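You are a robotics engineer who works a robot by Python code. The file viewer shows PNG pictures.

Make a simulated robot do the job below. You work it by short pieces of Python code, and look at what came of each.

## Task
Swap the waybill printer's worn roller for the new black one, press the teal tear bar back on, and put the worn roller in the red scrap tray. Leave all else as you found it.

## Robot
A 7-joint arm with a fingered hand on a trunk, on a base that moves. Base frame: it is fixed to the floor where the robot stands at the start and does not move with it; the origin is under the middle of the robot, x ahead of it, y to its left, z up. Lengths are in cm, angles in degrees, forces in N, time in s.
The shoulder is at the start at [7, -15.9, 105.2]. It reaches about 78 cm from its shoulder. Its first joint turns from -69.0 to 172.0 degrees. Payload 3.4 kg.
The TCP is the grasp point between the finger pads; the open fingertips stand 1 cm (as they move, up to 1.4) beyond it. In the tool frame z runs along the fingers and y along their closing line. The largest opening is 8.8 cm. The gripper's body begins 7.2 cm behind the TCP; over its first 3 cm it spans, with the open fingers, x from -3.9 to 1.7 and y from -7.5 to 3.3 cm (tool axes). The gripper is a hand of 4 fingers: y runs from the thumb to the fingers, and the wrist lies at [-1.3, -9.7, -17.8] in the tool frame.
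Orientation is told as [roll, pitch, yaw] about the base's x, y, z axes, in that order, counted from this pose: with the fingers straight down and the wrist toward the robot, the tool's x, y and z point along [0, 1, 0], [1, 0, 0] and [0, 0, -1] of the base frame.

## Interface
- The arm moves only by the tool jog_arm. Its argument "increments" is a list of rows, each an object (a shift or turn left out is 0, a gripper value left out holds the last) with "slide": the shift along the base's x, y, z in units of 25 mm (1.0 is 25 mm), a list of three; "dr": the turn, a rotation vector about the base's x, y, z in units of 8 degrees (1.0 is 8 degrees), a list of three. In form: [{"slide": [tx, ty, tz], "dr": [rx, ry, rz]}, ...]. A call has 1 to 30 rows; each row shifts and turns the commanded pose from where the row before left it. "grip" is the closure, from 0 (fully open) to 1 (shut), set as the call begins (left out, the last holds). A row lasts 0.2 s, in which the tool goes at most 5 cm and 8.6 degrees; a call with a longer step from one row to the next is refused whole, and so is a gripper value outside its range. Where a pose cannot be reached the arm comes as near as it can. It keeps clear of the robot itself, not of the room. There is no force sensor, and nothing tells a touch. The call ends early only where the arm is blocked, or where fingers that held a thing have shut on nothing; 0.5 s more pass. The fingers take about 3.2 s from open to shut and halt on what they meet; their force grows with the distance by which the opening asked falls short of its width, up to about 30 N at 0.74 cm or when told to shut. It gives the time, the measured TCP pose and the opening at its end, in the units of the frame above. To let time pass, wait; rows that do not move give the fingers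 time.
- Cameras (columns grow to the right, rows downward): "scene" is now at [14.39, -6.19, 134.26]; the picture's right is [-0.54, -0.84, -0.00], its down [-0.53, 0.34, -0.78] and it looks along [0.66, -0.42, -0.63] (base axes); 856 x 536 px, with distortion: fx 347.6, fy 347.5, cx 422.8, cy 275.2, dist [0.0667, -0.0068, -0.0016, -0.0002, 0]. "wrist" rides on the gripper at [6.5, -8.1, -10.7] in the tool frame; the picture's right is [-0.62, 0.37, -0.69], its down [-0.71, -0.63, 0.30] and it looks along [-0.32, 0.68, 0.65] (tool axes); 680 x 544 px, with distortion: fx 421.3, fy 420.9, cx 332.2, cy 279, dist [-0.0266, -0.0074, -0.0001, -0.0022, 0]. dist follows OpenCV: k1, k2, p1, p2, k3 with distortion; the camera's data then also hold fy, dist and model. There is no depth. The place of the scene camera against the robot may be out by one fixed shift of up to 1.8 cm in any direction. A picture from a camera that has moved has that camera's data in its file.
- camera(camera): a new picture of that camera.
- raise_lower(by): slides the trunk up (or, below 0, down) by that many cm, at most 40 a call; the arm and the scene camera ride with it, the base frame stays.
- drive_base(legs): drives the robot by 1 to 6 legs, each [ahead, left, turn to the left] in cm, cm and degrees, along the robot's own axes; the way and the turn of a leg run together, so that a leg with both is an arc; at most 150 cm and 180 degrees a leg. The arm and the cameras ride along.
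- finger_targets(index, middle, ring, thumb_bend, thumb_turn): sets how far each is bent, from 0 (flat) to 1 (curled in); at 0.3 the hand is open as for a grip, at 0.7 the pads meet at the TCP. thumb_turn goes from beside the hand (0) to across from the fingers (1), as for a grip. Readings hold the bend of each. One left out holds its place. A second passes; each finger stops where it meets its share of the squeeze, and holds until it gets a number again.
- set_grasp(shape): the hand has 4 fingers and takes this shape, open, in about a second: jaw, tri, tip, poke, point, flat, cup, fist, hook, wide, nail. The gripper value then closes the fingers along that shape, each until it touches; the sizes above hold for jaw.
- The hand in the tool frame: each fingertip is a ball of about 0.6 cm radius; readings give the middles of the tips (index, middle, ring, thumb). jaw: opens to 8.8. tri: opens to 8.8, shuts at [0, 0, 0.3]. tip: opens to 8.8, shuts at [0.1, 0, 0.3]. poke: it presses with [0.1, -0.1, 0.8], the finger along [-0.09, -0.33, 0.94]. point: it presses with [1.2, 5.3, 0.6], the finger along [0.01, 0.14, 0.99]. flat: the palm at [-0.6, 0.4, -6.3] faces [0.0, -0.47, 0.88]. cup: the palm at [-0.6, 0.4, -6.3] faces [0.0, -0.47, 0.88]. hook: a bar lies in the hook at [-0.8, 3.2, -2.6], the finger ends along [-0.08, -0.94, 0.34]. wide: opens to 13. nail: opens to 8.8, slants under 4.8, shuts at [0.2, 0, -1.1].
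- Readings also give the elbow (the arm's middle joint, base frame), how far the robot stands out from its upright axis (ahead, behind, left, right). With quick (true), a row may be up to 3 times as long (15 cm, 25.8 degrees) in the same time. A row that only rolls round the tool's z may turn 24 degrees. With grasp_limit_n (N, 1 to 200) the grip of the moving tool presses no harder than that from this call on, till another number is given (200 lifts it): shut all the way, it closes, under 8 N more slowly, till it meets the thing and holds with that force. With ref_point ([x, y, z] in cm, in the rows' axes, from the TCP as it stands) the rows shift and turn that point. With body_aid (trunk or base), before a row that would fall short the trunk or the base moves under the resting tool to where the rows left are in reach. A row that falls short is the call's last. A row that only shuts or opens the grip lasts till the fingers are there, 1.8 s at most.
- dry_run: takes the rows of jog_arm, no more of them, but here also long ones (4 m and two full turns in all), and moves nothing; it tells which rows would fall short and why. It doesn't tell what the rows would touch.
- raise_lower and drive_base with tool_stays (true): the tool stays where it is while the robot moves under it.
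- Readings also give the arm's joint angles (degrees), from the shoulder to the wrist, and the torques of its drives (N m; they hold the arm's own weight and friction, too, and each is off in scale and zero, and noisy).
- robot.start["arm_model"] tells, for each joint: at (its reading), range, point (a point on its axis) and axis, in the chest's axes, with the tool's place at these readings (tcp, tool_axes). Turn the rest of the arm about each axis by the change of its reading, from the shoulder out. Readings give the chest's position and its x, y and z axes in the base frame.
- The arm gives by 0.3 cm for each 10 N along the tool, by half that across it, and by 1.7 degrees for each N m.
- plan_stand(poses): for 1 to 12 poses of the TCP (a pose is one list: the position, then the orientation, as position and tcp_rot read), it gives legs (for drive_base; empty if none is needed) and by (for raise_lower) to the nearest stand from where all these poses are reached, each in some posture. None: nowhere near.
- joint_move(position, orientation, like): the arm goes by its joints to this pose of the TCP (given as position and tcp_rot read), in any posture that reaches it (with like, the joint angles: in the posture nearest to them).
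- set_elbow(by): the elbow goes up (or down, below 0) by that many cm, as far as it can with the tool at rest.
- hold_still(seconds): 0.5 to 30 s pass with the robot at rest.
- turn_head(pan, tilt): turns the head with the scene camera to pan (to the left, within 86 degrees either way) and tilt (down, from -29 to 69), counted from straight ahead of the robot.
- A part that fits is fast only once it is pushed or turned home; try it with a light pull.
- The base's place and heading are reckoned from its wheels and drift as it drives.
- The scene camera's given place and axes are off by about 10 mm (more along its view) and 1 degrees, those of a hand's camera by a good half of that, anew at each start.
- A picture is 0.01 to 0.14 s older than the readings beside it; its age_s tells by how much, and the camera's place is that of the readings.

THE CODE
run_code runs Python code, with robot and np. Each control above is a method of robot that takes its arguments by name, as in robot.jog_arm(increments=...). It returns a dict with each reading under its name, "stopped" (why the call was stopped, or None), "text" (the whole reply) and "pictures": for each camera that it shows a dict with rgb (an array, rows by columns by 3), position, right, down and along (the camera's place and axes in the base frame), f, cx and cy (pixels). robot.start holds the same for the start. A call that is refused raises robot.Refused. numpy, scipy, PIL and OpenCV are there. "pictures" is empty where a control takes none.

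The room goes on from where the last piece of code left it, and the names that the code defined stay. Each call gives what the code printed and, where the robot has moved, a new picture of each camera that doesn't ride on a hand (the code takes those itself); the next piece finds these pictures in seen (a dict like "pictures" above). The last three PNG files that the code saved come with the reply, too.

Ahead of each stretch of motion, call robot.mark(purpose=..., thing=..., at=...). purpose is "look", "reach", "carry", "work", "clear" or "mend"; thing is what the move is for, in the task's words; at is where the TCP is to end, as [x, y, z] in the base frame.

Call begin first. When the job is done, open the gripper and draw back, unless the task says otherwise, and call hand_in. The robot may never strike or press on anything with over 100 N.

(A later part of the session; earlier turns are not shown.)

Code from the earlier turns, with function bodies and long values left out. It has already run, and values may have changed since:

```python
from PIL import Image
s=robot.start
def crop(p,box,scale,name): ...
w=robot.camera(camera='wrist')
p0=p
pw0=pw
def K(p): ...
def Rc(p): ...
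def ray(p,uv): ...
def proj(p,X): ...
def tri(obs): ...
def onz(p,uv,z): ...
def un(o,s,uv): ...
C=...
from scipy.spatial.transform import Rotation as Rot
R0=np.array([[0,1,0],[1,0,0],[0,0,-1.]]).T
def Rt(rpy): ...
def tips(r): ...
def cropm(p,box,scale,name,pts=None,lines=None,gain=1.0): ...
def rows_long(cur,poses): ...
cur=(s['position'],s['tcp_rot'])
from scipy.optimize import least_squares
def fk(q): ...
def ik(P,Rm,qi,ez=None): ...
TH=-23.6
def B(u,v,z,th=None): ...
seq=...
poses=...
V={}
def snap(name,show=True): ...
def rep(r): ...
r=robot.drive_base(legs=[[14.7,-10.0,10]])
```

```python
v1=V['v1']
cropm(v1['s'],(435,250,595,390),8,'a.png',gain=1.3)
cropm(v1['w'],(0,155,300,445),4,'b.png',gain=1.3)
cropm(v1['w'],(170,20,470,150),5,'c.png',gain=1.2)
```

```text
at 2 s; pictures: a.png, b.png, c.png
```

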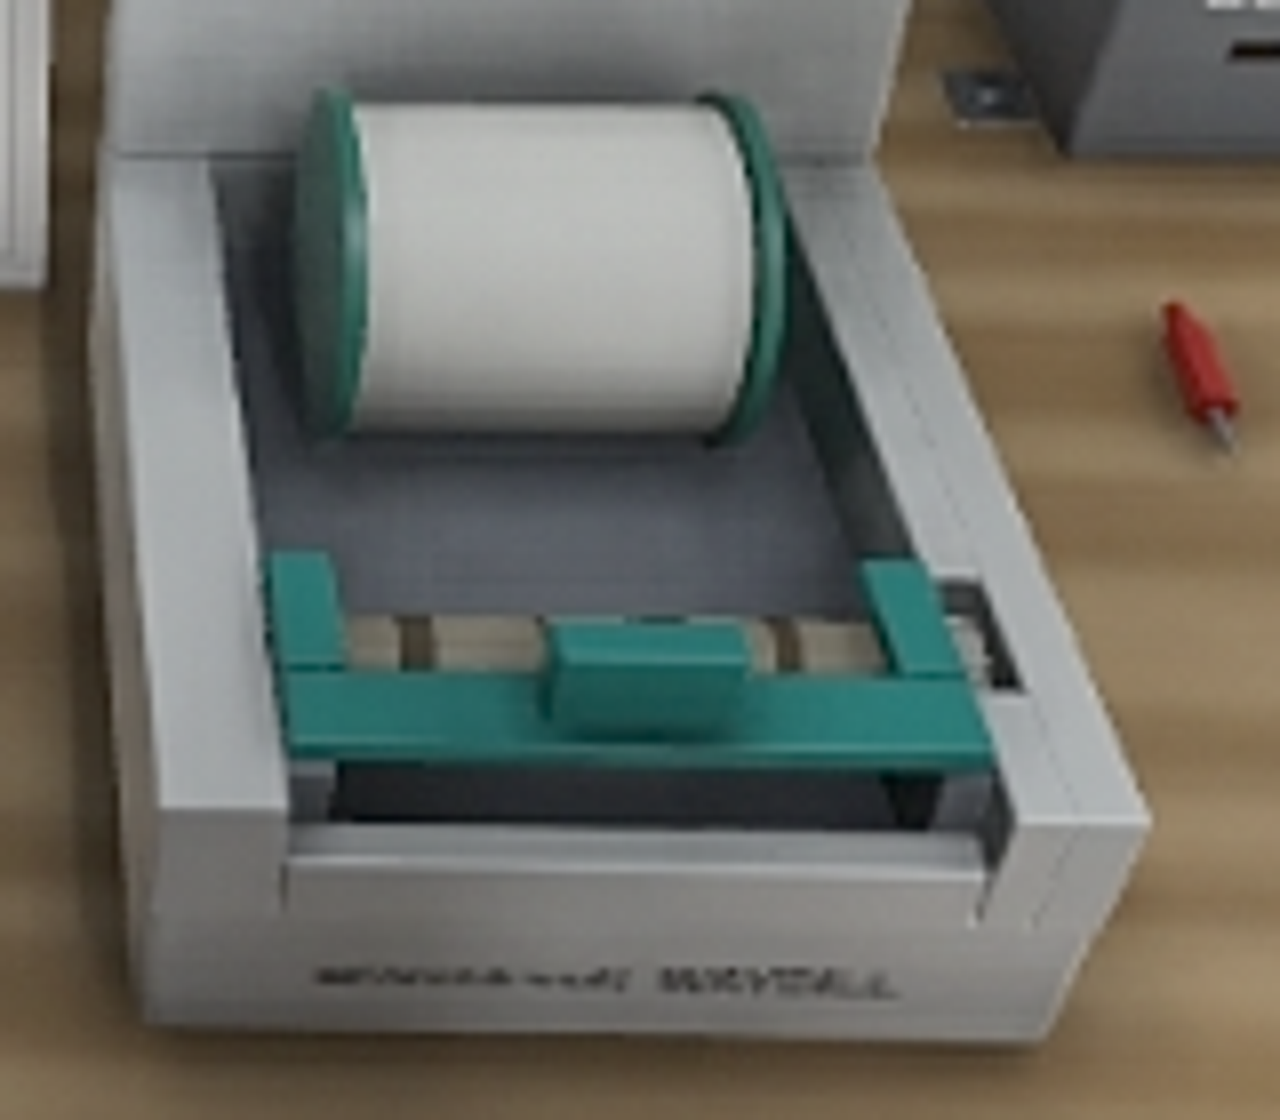

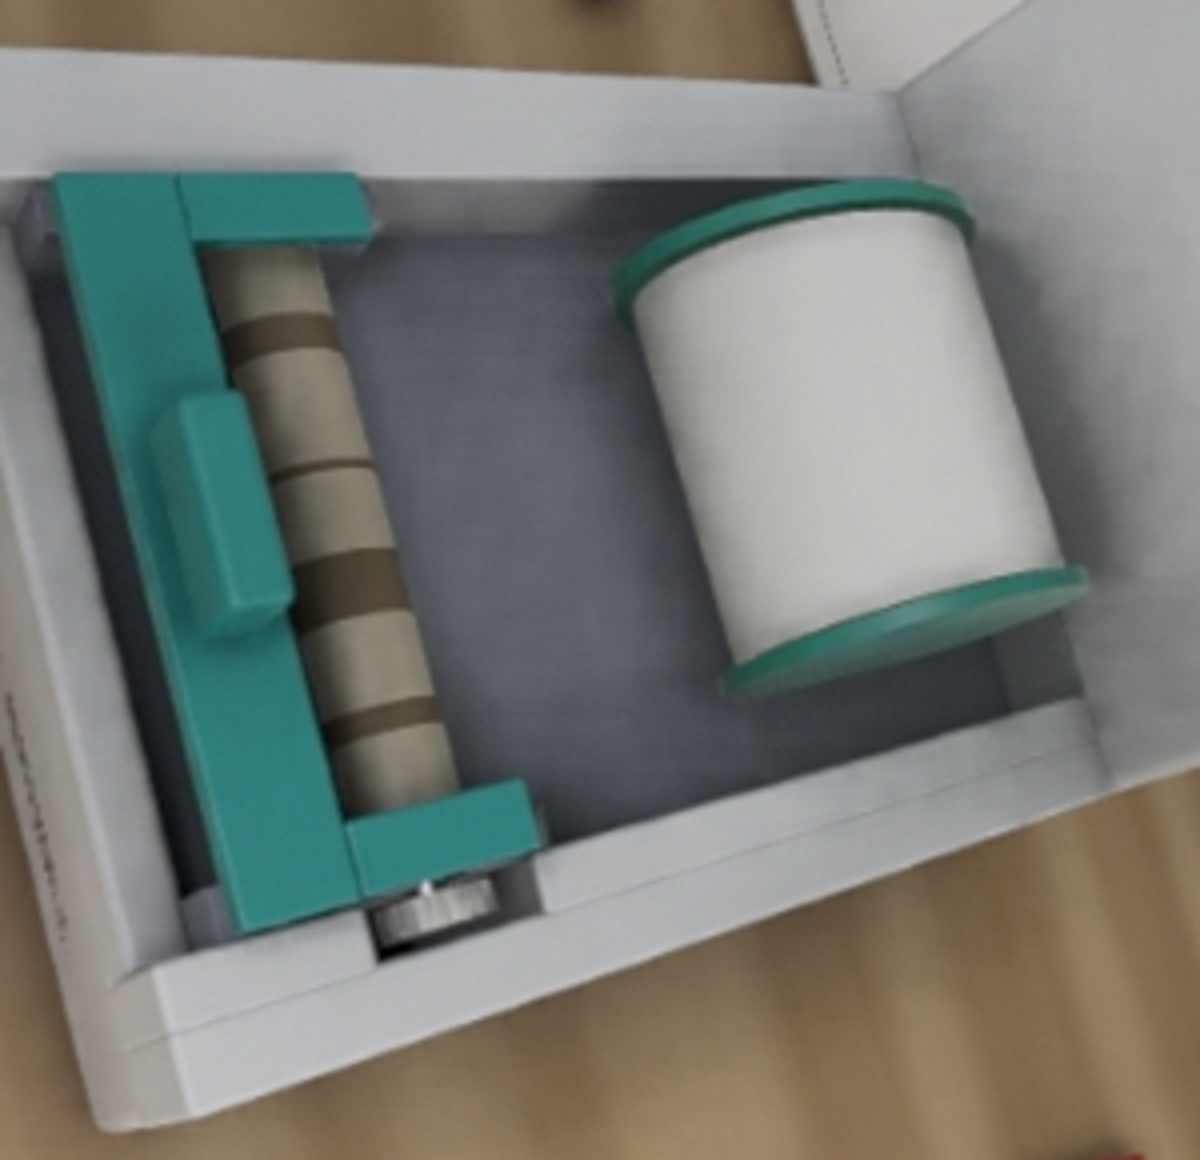

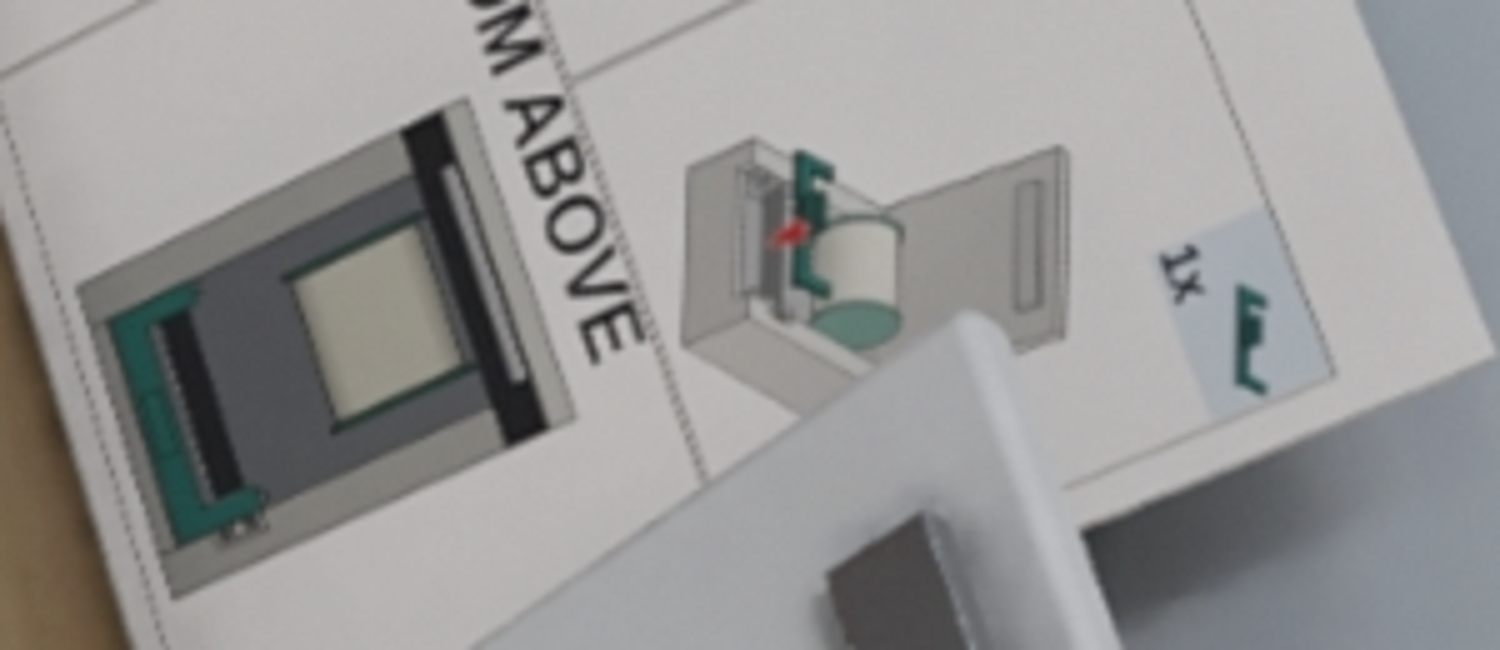

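```python
OBS=[]  # (view,cam,name,uv,sigma)
def add(view,cam,o,sc,d,sig=0.5):
    for k,uv in d.items(): OBS.append((view,cam,k,un(o,sc,uv[:2]),sig*(uv[2] if len(uv)>2 else 1)))
add('v0','s',(370,130),6,{k:a for k,(a,b) in C.items() if not k.startswith('tab')},0.6)
add('v0','w',(140,70),5,{k:b for k,(a,b) in C.items() if not k.startswith('tab') and k!='barBR'},0.6)
add('v0','w',(140,70),5,dict(barBR=(749,738),barBRi=(727,689),barBLi=(523,247),barMLi=(418,250),barMRi=(632,712),pkFR=(668,821),pkBR=(755,797),tabFL=(494,360,2),tabFR=(563,522,2),tabBL=(527,355,2),tabBR=(597,514,2)),0.6)
add('v1','s',(435,250),8,dict(FLo=(160,808),FRo=(1151,824),FLb=(143,1024,2),FRb=(1047,1041,2),FLi=(287,809),FRi=(1016,823),barFL=(291,747),barFR=(992,753),barBL=(270,551),barBR=(921,561),barBLi=(327,552),barBRi=(863,562),barMLi=(345,667),barMRi=(899,676),BLo=(108,153),BRo=(873,161),pkFR=(1026,691),pkBR=(980,579),tabFL=(558,662,2),tabFR=(748,665,2),tabBL=(552,620,2),tabBR=(738,622,2)))
add('v1','w',(0,155),4,dict(barFL=(56,174),barFR=(243,932),barBL=(357,173),barBR=(541,850),barBLi=(372,239),barBRi=(522,778),barMLi=(193,243),barMRi=(347,820),BLo=(898,92),BRo=(1114,788),FRo=(195,1117),FRi=(155,967),pkFR=(377,964),pkBR=(547,912),FRb=(102,1137,2),tabFL=(180,396,2),tabBL=(241,391,2),tabFR=(232,609,2),tabBR=(294,597,2)))
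add('v0','w',(190,220),3.5,dict(tip0=(547,197),tip1=(614,277),tip2=(697,340),tip3=(155,1060,2)),3)
add('v0','s',(560,140),7,dict(tip0=(162,440),tip3=(765,685)),2)
add('v0','s',(230,240),8,dict(f_gear=(697,200),f_cardFR=(714,314),f_usb=(1078,120)),1)
add('v0','w',(0,0),1,dict(f_gear=(189,2)),1.5); add('v0','w',(140,70),5,dict(f_usb=(497,66)),1)
add('v1','w',(0,0),2,dict(f_gear=(181,98),f_cardFR=(116,117),f_usb=(301,306)),1)
add('v1','s',(0,0),1,dict(f_gear=(362,315),f_cardFR=(361,332),f_usb=(416,307)),1.5)
PAR=dict(px=56,py=-38,yaw=-24,af=-1.2,ab=18.5,bo=9,bi=6.6,zt=93,z0=86,bb=6.4,zb=93.5,a1=2,a2=4.6,bb2=5.3,at0=.5,at1=1.5,bt=1.7,ztab=95.5,ag0=2,ag1=4.6,bg=7.6)
FREE=dict(f_gear=[78,-19,88],f_cardFR=[76,-19,86],f_usb=[77,-30,86])
MOD=dict(FLo='af,bo,zt',FRo='af,-bo,zt',FLb='af,bo,z0',FRb='af,-bo,z0',FLi='af,bi,zt',FRi='af,-bi,zt',barFL='0,bb,zb',barFR='0,-bb,zb',barBL='a2,bb,zb',barBR='a2,-bb,zb',barBLi='a2,bb2,zb',barBRi='a2,-bb2,zb',barMLi='a1,bb2,zb',barMRi='a1,-bb2,zb',BLo='ab,bo,zt',BRo='ab,-bo,zt',pkFR='ag0,-bg,zt',pkBR='ag1,-bg,zt',tabFL='at0,bt,ztab',tabFR='at0,-bt,ztab',tabBL='at1,bt,ztab',tabBR='at1,-bt,ztab')
def PF(a,b,z,P=None):
    P=P or PAR; t=np.radians(P['yaw']); return np.array([P['px']+a*np.cos(t)-b*np.sin(t),P['py']+a*np.sin(t)+b*np.cos(t),z])
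def IPF(X,P=None):
    P=P or PAR; t=np.radians(P['yaw']); dx,dy=X[0]-P['px'],X[1]-P['py']; return np.array([dx*np.cos(t)+dy*np.sin(t),-dx*np.sin(t)+dy*np.cos(t),X[2]])
CAL=dict(s=np.zeros(6),w=np.zeros(6)); NOI={}; ODO=np.zeros(3)
def corr(p,c,n=None,odo=None):
    R=Rc(p); o=np.array(p['position'],float)+R@c[:3]; R=R@Rot.from_rotvec(np.radians(c[3:])).as_matrix()
    if n is not None: o=o+n[:3]; R=Rot.from_rotvec(np.radians(n[3:])).as_matrix()@R
    if odo is not None:
        Rz=Rot.from_euler('z',odo[2],degrees=True).as_matrix(); o=Rz@o+[odo[0],odo[1],0]; R=Rz@R
    q=dict(p); q.update(position=o,right=R[:,0],down=R[:,1],along=R[:,2]); return q
def cam(view,c): return corr(V[view][c],CAL[c],NOI.get((view,c)),ODO if view=='v0' else None)
def BA(verbose=True):
    global ODO
    pk=list(PAR); fk_=list(FREE); vk=sorted({(o[0],o[1]) for o in OBS})
    x0=np.r_[[PAR[k] for k in pk],np.ravel([FREE[k] for k in fk_]),CAL['s'],CAL['w'],ODO,np.ravel([NOI.get(k,np.zeros(6)) for k in vk])]
    code={k:compile(e,'m','eval') for k,e in MOD.items()}
    by={k:[o for o in OBS if (o[0],o[1])==k] for k in vk}
    def unp(x):
        P=dict(zip(pk,x[:len(pk)]));i=len(pk);F=dict(zip(fk_,x[i:i+3*len(fk_)].reshape(-1,3)));i+=3*len(fk_)
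        return P,F,dict(s=x[i:i+6],w=x[i+6:i+12]),x[i+12:i+15],dict(zip(vk,x[i+15:].reshape(-1,6)))
    def f(x,det=False):
        P,F,c,od,N=unp(x); X={k:PF(*eval(e,{},P),P) for k,e in code.items()}; X.update(F); res=[];D=[]
        for k in vk:
            pc=corr(V[k[0]][k[1]],c[k[1]],N[k],od if k[0]=='v0' else None)
            ob=[o for o in by[k] if not o[2].startswith('tip')]
            if ob:
                e=proj(pc,[X[o[2]] for o in ob])-np.array([o[3] for o in ob]); res+=list((e/np.array([o[4] for o in ob])[:,None]).ravel()); D+=list(zip(ob,e))
            ob=[o for o in by[k] if o[2].startswith('tip')]
            if ob:
                T=tips(V[k[0]]['r']); pc=corr(V[k[0]][k[1]],c[k[1]],N[k])
                e=proj(pc,[T[int(o[2][3])] for o in ob])-np.array([o[3] for o in ob]); res+=list((e/np.array([o[4] for o in ob])[:,None]).ravel()); D+=list(zip(ob,e))
            res+=list(N[k]/np.array([.08]*3+[.12]*3))
        res+=list(c['s']/np.array([1.3]*3+[.8]*3))+list(c['w']/np.array([.45]*3+[.5]*3))+list(od/np.array([.4,.4,.4]))
        res+=list((x[:len(pk)]-x0[:len(pk)])/20)
        return D if det else np.array(res)
    r=least_squares(f,x0,loss='soft_l1',f_scale=2,max_nfev=30)
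    P,F,c,od,N=unp(r.x); PAR.update(P);FREE.update(F);CAL.update(c);ODO=od;NOI.update(N)
    sd=np.sqrt(np.diag(np.linalg.pinv(r.jac.T@r.jac)))
    if verbose:
        print('cost',r.cost,len(r.fun)); print({k:(round(float(P[k]),2),round(float(sd[i]),2)) for i,k in enumerate(pk)}); print(F,c,od)
        for o,e in f(r.x,True):
            if np.linalg.norm(e)/o[4]>2.5 or o[2].startswith('tip'): print(o[:3],e)
BA()
```

```text
Traceback (most recent call last):
  File "code11", line 62, in <module>
    BA()
    ~~^^
  File "code11", line 55, in BA
    r=least_squares(f,x0,loss='soft_l1',f_scale=2,max_nfev=30)
  File "code11", line 49, in f
    T=tips(V[k[0]]['r']); pc=corr(V[k[0]][k[1]],c[k[1]],N[k])
  File "code4", line 6, in tips
    def tips(r): return np.array(r['position'])+np.array(r['fingertips'])@Rt(r['tcp_rot']).T
                                 ~^^^^^^^^^^^^
KeyError: 'position'
at 2 s; pictures: none, as the robot has not moved
```

```python
print(V['v1']['r'])
V['v0']['r']=s; V['v1']['r']=r; LAST=r
def rep(r):
    global LAST; LAST=r
    print('stopped',r['stopped'],'| pos',r['position'],'PF',IPF(r['position']),'rot',r['tcp_rot'],'w',r['width'],'bend',r['bend']);print('  q',r['joint angles'],'tq',r['joint torques'],'elbow',r['elbow'],'chest',r['chest position'])
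def snap(name,show=True):
    a=robot.camera(camera='scene'); b=robot.camera(camera='wrist')
    V[name]=dict(s=a['pictures']['scene'],w=b['pictures']['wrist'],r=LAST)
    if show: cropm(V[name]['w'],(0,0,680,544),2,'w.png',gain=1.3)
    return V[name]
BA()
```

```text
{'stopped': None, 'text': 'taken', 'taken': ''}
cost 34.250817988417495 244
{'px': (56.4, 0.24), 'py': (-37.57, 0.17), 'yaw': (-23.35, 0.38), 'af': (-1.16, 0.03), 'ab': (17.83, 0.27), 'bo': (8.9, 0.13), 'bi': (6.58, 0.1), 'zt': (92.12, 0.45), 'z0': (85.29, 0.55), 'bb': (6.44, 0.09), 'zb': (92.59, 0.44), 'a1': (1.81, 0.04), 'a2': (4.72, 0.07), 'bb2': (5.19, 0.08), 'at0': (0.43, 0.05), 'at1': (1.31, 0.05), 'bt': (1.73, 0.04), 'ztab': (94.57, 0.42), 'ag0': (1.85, 0.05), 'ag1': (4.69, 0.08), 'bg': (7.57, 0.11)}
{'f_gear': array([ 76.  , -18.83,  87.22]), 'f_cardFR': array([ 73.74, -18.04,  85.16]), 'f_usb': array([ 76.01, -29.63,  85.35])} {'s': array([-0.15,  0.4 ,  0.68, -1.22,  0.3 , -0.06]), 'w': array([ 0.17, -0.6 ,  0.21, -0.24,  0.13, -0.06])} [ 0.03 -0.2   0.24]
('v0', 's', 'tip0') [ 1.11 -0.77]
('v0', 's', 'tip3') [-0.38  0.64]
('v0', 'w', 'FLb') [-0.82 -2.05]
('v0', 'w', 'tip0') [ 0.91 -0.48]
('v0', 'w', 'tip1') [ 0.67 -1.07]
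('v0', 'w', 'tip2') [-0.62  2.42]
('v0', 'w', 'tip3') [-2.34 -5.6 ]
at 2 s; pictures: none, as the robot has not moved
```

```python
CMD=[np.array(LAST['position'],float),np.array(LAST['tcp_rot'],float)]
from scipy.spatial.transform import Slerp
def path(wps,step=2.5,rstep=6,start=None,blend=0.0,nmin=2,ease=True):
    st=start or CMD
    P=[np.array(st[0],float)]+[np.array(w[0],float) for w in wps]; Rs=Rot.from_matrix([Rt(st[1])]+[Rt(w[1]) for w in wps])
    L=[max(np.linalg.norm(P[i+1]-P[i])/step,np.degrees((Rs[i+1]*Rs[i].inv()).magnitude())/rstep,1e-4) for i in range(len(wps))]
    S=np.r_[0,np.cumsum(L)]; n=int(min(30,max(nmin,np.ceil(S[-1]*(1.3 if ease else 1)))))
    t=np.linspace(0,1,n+1); ss=S[-1]*((0.4*t+0.6*(3*t**2-2*t**3)) if ease else t); ss=np.clip(ss,0,S[-1])
    P=np.array(P); sl=Slerp(S,Rs)
    def at(x):
        h=min(blend/step,x,S[-1]-x); xs=np.linspace(x-h,x+h,11)
        return np.array([np.interp(xs,S,P[:,k]).mean() for k in range(3)])
    pp=[at(x) for x in ss]; rr=sl(ss)
    return [{'slide':((pp[i+1]-pp[i])/2.5).tolist(),'dr':((rr[i+1]*rr[i].inv()).as_rotvec(degrees=True)/8).tolist()} for i in range(n)]
def go(wps,grip=None,lim=None,**kw):
    rows=path(wps,**kw); a={}
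    if grip is not None: a['grip']=grip
    if lim is not None: a['grasp_limit_n']=lim
    r=robot.jog_arm(increments=rows,**a); rep(r)
    CMD[0]=np.array(wps[-1][0],float); CMD[1]=np.array(wps[-1][1],float)
    print('  err',np.array(r['position'])-CMD[0],np.array(r['tcp_rot'])-CMD[1],'rows',len(rows))
    if r['stopped']: print(r['text']); CMD[0]=np.array(r['position'],float); CMD[1]=np.array(r['tcp_rot'],float)
    return r
Y=PAR['yaw']
rows=path([(PF(0,0,103),(0,0,Y)),(PF(.9,0,94),(0,0,Y)),(PF(.9,0,100),(0,0,Y)),(PF(3,20,100),(0,0,Y)),(PF(3,20,87),(0,0,Y))],step=3.5)
print(len(rows),robot.dry_run(increments=rows)['text'])
import inspect
print(inspect.signature(robot.jog_arm), robot.jog_arm.__doc__)
def tochest(P,rpy,dz=0):
    A=np.array(LAST['chest axes']).T; return A.T@(np.array(P)-np.array(LAST['chest position'])-[0,0,dz]),A.T@Rt(rpy)
for dz in (0,8):
  for P in [PF(0,0,103),PF(3,0,91),PF(3,20,100),PF(3,20,87),PF(11,33,99),PF(11,33,87),PF(6,-43,88)]:
    q=np.array([140,40,30,110,60,40,-90.]); print(dz,IPF(P))
    for ez in [20,12,4]:
        q,e,el=ik(*tochest(P,(0,0,Y),dz),q,ez); print('  ',ez,q.round(),round(e,2),el.round())
```

```text
26 would fall short: row 15, 17, 18, 19, 20, 21, 22, 23, 24, 25, 26 (row 15: the arm would meet the robot's body; short by 3.1 cm and 0.0 degrees; another posture of the arm reaches the last pose; with body_aid the robot looks for a place from which the rows are in reach)
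fingertips at the last pose, as now bent (base frame): [[71.6, -21.8, 87.0], [71.2, -23.1, 86.9], [70.6, -24.4, 87.2], [62.3, -18.3, 87.1]]
(**given) None
0 [  0.   0. 103.]
   20 [  62.  111.  147.  131.   86.   86. -122.] 0.27 [  0. -42.   6.]
   12 [  63.  110.  147.  131.   86.   88. -122.] 0.11 [  1. -43.   6.]
   4 [  72.  106.  141.  130.   83.   93. -122.] 0.0 [  2. -43.   4.]
0 [ 3. -0. 91.]
   20 [141. -19. -56. 133. 106. -41. -89.] 0.0 [25. -9. 20.]
   12 [134. -23. -62. 133. 107. -48. -87.] 0.11 [27. -7. 18.]
   4 [133. -23. -62. 133. 108. -49. -87.] 0.28 [28. -7. 17.]
0 [  3.  20. 100.]
   20 [160.  41.  29. 116.  93.  66. -91.] 0.0 [ 17. -33.  20.]
   12 [138.  57.  59. 116.  79.  87. -93.] 0.0 [ 20. -38.  12.]
   4 [102.  60. 100. 116.  67. 104. -98.] 0.0 [ 23. -39.   4.]
0 [ 3. 20. 87.]
   20 [149.  28.  15. 122.  75.  46. -65.] 0.0 [ 22. -28.  20.]
   12 [135.  50.  37. 122.  66.  68. -75.] 0.0 [ 22. -36.  12.]
   4 [109.  62.  68. 122.  57.  84. -83.] 0.0 [ 22. -39.   4.]
0 [11. 33. 99.]
   20 [ 141.    7.   21.   77.  122.   51. -107.] 0.0 [ 27. -18.  20.]
   12 [ 120.   29.   64.   77.   82.   78. -101.] 0.0 [ 30. -27.  12.]
   4 [  98.   32.  100.   77.   57.   96. -107.] 0.0 [ 32. -28.   4.]
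0 [11. 33. 87.]
   20 [132.  -5.   5.  82. 128.  30. -98.] 0.03 [ 30. -13.  16.]
   12 [121.  21.  39.  82.  86.  56. -86.] 0.0 [ 31. -24.  12.]
   4 [101.  33.  73.  82.  63.  76. -92.] 0.0 [ 32. -29.   4.]
0 [  6. -43.  88.]
   20 [170.  64. -89.  49.  50. -54. -80.] 0.19 [  9. -42.  10.]
   12 [170.  65. -89.  48.  50. -54. -80.] 0.05 [  9. -42.   9.]
   4 [115.  65. -91.  47. 105. -76. -85.] 0.0 [ 15. -42.   4.]
8 [  0.   0. 103.]
   20 [  27.  141.  147.  138.   86.   42. -109.] 0.04 [ -0. -34.  20.]
   12 [  44.  125.  141.  138.   80.   61. -112.] 0.0 [ -2. -40.  12.]
   4 [  73.  112.  122.  138.   74.   78. -117.] 0.0 [ -1. -42.   4.]
8 [ 3. -0. 91.]
   20 [170.  38. -32. 133.  34.  26. -54.] 0.01 [ 13. -34.  21.]
   12 [170.  38. -32. 133.  35.  27. -54.] 0.12 [ 13. -34.  20.]
   4 [170.  39. -32. 133.  35.  27. -55.] 0.24 [ 13. -34.  20.]
8 [  3.  20. 100.]
   20 [154.  35.  21. 121.  83.  54. -77.] 0.0 [ 20. -31.  20.]
   12 [138.  54.  44. 121.  72.  75. -83.] 0.0 [ 21. -37.  12.]
   4 [107.  63.  80. 121.  62.  91. -89.] 0.0 [ 22. -39.   4.]
8 [ 3. 20. 87.]
   20 [137.   1.  -0. 120.  54.  24. -25.] 0.01 [ 28. -16.  19.]
   12 [128.  39.  25. 119.  56.  56. -58.] 0.0 [ 26. -32.  12.]
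   4 [109.  56.  52. 119.  49.  73. -72.] 0.0 [ 24. -38.   4.]
8 [11. 33. 99.]
   20 [ 136.   -5.    6.   82.  134.   34. -105.] 0.02 [ 28. -13.  18.]
   12 [121.  25.  48.  81.  84.  64. -91.] 0.0 [ 30. -26.  12.]
   4 [100.  34.  82.  81.  62.  83. -97.] 0.0 [ 31. -29.   4.]
8 [11. 33. 87.]
   20 [121.  -6.   4.  80. 114.  26. -82.] 0.08 [ 32. -12.  12.]
   12 [121.  -6.   4.  79. 115.  26. -83.] 0.0 [ 32. -12.  12.]
   4 [102.  27.  54.  79.  66.  62. -82.] 0.0 [ 33. -26.   4.]
8 [  6. -43.  88.]
   20 [170.  74. -85.  46.  50. -47. -86.] 0.29 [  8. -43.   5.]
   12 [170.  74. -85.  45.  50. -48. -85.] 0.15 [  8. -43.   5.]
   4 [149.  74. -78.  44.  65. -53. -88.] 0.0 [ 10. -43.   4.]
at 2 s; pictures: scene
```

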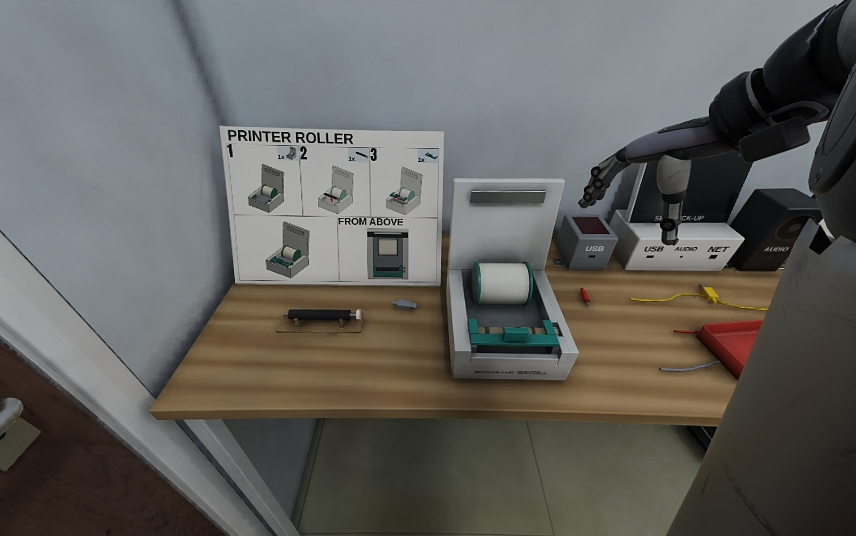

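```python
import io,contextlib
for dz in (0,6,10,13,16):
    D=np.array([0,0,-dz]); O=(0,0,Y)
    pre=rows_long(CMD,[(CMD[0]+D/2,CMD[1]),(CMD[0]+D,CMD[1]),(PF(1,-5,105)+D,(0,0,-7)),(PF(1,0,99)+D,O),(PF(3,0,91)+D,O),(PF(3,0,97)+D,O)])
    st=(PF(3,0,97)+D,O)
    for nm,w in dict(bar=[(PF(3,19,97),O),(PF(3,19,87),O),(PF(3,19,97),O),(PF(3,0,97),O),(PF(3,0,91),O)],
                 new=[(PF(11,33,97),O),(PF(11,33,87),O),(PF(11,33,97),O),(PF(3,0,97),O),(PF(3,0,91),O)],
                 tray=[(PF(6,-43,97),O),(PF(6,-43,87),O),(PF(6,-43,97),O),(PF(3,0,97),O),(PF(11,33,97),O)]).items():
        w=[(a+D,b) for a,b in w]
        rows=pre+path(w,start=st,step=dict(bar=3,new=4.2,tray=6.2)[nm],ease=False)
        print(dz,nm,len(rows),robot.dry_run(increments=rows)['text'].split('\n')[0][:200])
for k,uv in dict(trayFL=(607,268),trayFR=(683,252),trayBR=(648,230),trayBL=(581,243)).items(): print(k,IPF(onz(cam('v0','s'),uv,88)))
for k,uv in dict(gray=(660,369),red=(674,331),plug=(589,306),rl=(288,314),rr=(351,315),edge=(400,412),usb=(404,305)).items(): print(k,IPF(onz(cam('v1','s'),uv,87.2 if k in('rl','rr') else 85.3)))
```

```text
0 bar 28 would fall short: row 8, 9, 10, 11, 12, 13, 14, 15, 16, 17, 18, 19, 20, 21, 22 (row 8: the arm would meet the robot's body; short by 1.0 cm and 0.0 degrees; another posture of the arm reaches the last
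0 new 29 would fall short: row 9, 10, 11, 12, 13, 14, 15, 16, 17, 18, 19, 20, 21, 22, 23, 24 (row 9: the arm would meet the robot's body; short by 1.5 cm and 0.0 degrees; another posture of the arm reaches the
0 tray 29 would fall short: row 25, 26, 27, 28, 29 (row 25: the arm would meet the robot's body; short by 5.9 cm and 0.0 degrees; another posture of the arm reaches the last pose; with body_aid the robot looks 
6 bar 28 would fall short: row 11, 18 (row 11: the arm would meet the robot's body; short by 0.8 cm and 0.0 degrees; another posture of the arm reaches the last pose; with body_aid the robot looks for a place 
6 new 29 would fall short: row 10 (row 10: the arm would meet the robot's body; short by 3.1 cm and 0.0 degrees; another posture of the arm reaches the last pose; with body_aid the robot looks for a place from
6 tray 29 would fall short: row 26 (row 26: the arm would meet the robot's body; short by 1.9 cm and 0.0 degrees; another posture of the arm reaches the last pose; with body_aid the robot looks for a place from
10 bar 28 would fall short: row 13, 14, 15, 16, 17, 18, 19 (row 13: the arm would meet the robot's body; short by 2.1 cm and 0.0 degrees; another posture of the arm reaches the last pose; with body_aid the robo
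10 new 29 every row is in reach
10 tray 29 every row is in reach
13 bar 28 would fall short: row 11, 12, 13, 14, 15, 16, 17, 18, 19, 20 (row 11: the arm would meet the robot's body; short by 1.9 cm and 0.0 degrees; another posture of the arm reaches the last pose; with body_
13 new 29 every row is in reach
13 tray 29 every row is in reach
16 bar 28 would fall short: row 11, 12, 13, 14, 15, 16, 17, 18, 19, 20, 21 (row 11: the arm would meet the robot's body; short by 0.9 cm and 0.0 degrees; another posture of the arm reaches the last pose; with b
16 new 29 every row is in reach
16 tray 29 every row is in reach
trayFL [ -1.13 -34.19  88.  ]
trayFR [  1.35 -52.59  88.  ]
trayBR [ 10.38 -51.04  88.  ]
trayBL [  8.03 -33.51  88.  ]
gray [  1.21 -24.28  85.3 ]
red [  9.21 -30.66  85.3 ]
plug [ 15.16 -18.29  85.3 ]
rl [10.53 37.94 87.2 ]
rr [10.37 26.63 87.2 ]
edge [-6.97 16.78 85.3 ]
usb [14.91 17.33 85.3 ]
at 2 s; pictures: scene
```

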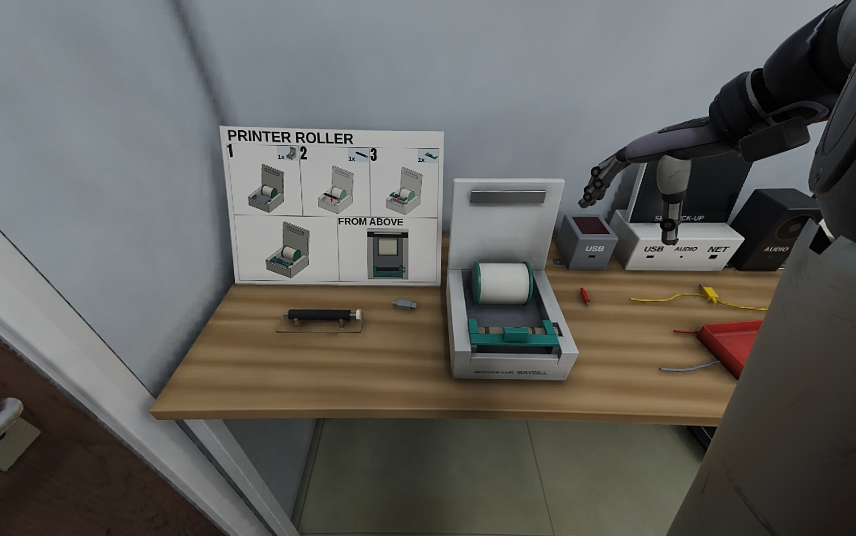

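```python
tgt=PF(0.9,-2,102)
robot.mark(purpose='reach',thing='teal tear bar',at=PF(.9,0,93.8).tolist())
r=robot.raise_lower(by=11.5,tool_stays=True); rep(r)
snap('v2',False)
r=robot.set_grasp(shape='tri'); rep(r); print(r['fingertips'])
CMD=[np.array(r['position'],float),np.array(r['tcp_rot'],float)]
O=(0,0,Y)
rows=path([(tgt,(0,0,Y+5)),(PF(.9,0,93.8),O),(PF(.9,0,97),O),(PF(5,-19,97),O),(PF(5,-19,87),O)],step=3)
print(robot.dry_run(increments=rows)['text'])
```

```text
stopped None | pos [54.95, -47.05, 112.49] PF [  2.43  -9.28 112.49] rot [0.1, 0.0, 10.0] w 8.75 bend [0.3, 0.3, 0.3, 0.3, 0.97]
  q [168.9, 5.2, -66.5, 113.0, 54.2, -54.3, -97.2] tq [4.07, -5.24, -0.85, -4.69, 0.21, -0.09, 0.04] elbow [32.55, -26.99, 143.45] chest [15.65, -8.78, 116.55]
stopped None | pos [54.96, -47.06, 112.53] PF [  2.44  -9.29 112.53] rot [0.1, 0.0, 10.0] w 8.63 bend [0.31, 0.3, 0.93, 0.3, 0.97]
  q [168.9, 5.2, -66.5, 113.0, 54.2, -54.3, -97.2] tq [4.71, -6.0, -0.91, -4.52, 0.22, -0.07, 0.03] elbow [32.56, -27.05, 143.33] chest [15.64, -8.78, 116.55]
[[0.76, 4.92, 0.16], [-0.77, 4.99, 0.34], [-2.04, -0.57, -4.26], [0.05, -5.02, 0.15]]
every row is in reach
fingertips at the last pose, as now bent (base frame): [[58.1, -58.2, 87.0], [57.7, -59.5, 86.9], [52.0, -58.6, 91.5], [48.8, -54.9, 87.1]]
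at 5 s; pictures: scene
```

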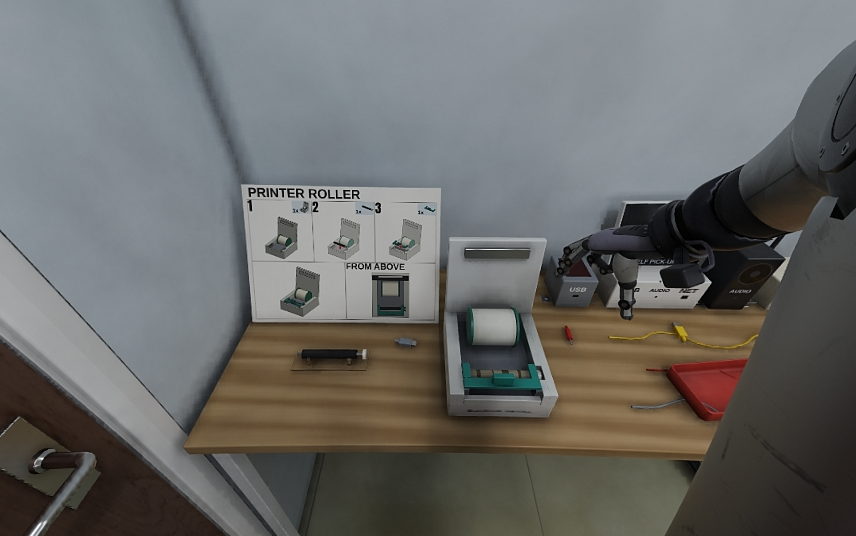

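```python
r=go([(PF(0.9,-1,102),(0,0,Y+2))],grip=0.58)
print(r['fingertips'])
v=snap('v3')
def wire(p,names):
    X={k:PF(*eval(e,{},PAR)) for k,e in MOD.items()}
    return [proj(p,[X[k] for k in L]) for L in names]
WL=[['barFL','barFR','barBR','barBRi','barMRi','barMLi','barBLi','barBL','barFL'],['tabFL','tabFR','tabBR','tabBL','tabFL']]
print(wire(cam('v3','w'),WL))
```

```text
stopped None | pos [56.96, -38.72, 102.05] PF [  0.97  -0.84 102.05] rot [0.0, 0.1, -21.2] w 3.57 bend [0.53, 0.53, 0.95, 0.54, 1.0]
  q [154.0, -10.4, -49.4, 137.8, 107.4, -29.8, -103.6] tq [7.52, -2.48, -2.02, -2.85, 0.01, -0.06, 0.06] elbow [38.31, -17.58, 140.79] chest [15.66, -8.73, 116.59]
  err [0.13 0.12 0.05] [0.   0.1  0.15] rows 8
[[0.76, 2.38, 0.36], [-0.74, 2.54, 0.4], [-2.07, -0.59, -4.71], [-0.06, -2.48, 0.33]]
[array([[ 54.44, 309.24],
       [251.4 , 484.95],
       [292.61, 411.49],
       [279.24, 398.  ],
       [253.58, 440.6 ],
       [107.57, 303.14],
       [150.12, 266.89],
       [132.25, 248.61],
       [ 54.44, 309.24]]), array([[159.08, 368.21],
       [213.2 , 418.19],
       [223.96, 402.98],
       [172.11, 353.72],
       [159.08, 368.21]])]
at 8 s; pictures: scene, w.png
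```

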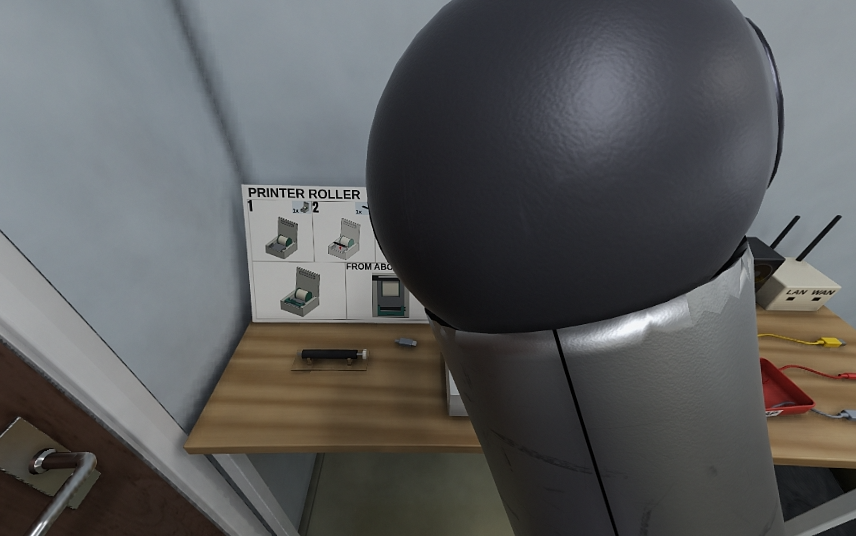

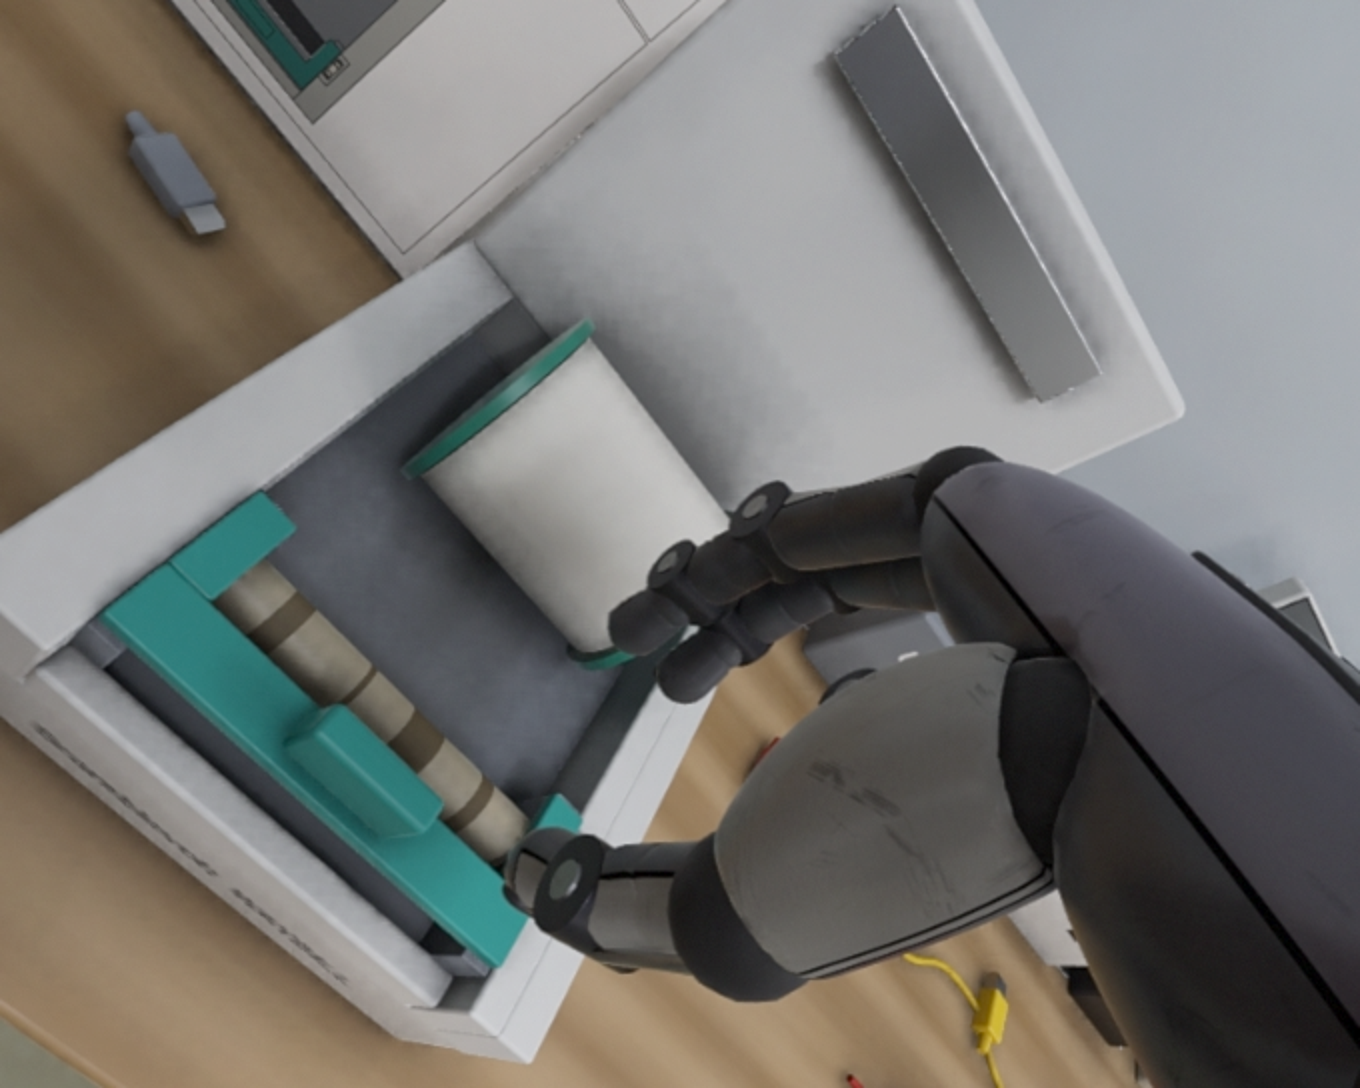

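```python
cropm(V['v3']['w'],(0,220,200,400),6,'a.png',gain=1.3)
cropm(V['v3']['w'],(170,280,400,540),5,'b.png',pts=proj(cam('v3','w'),tips(LAST)),gain=1.5)
cropm(V['v2']['s'],(435,300,565,425),9,'c.png',gain=1.3)
```

```text
at 8 s; pictures: a.png, b.png, c.png
```

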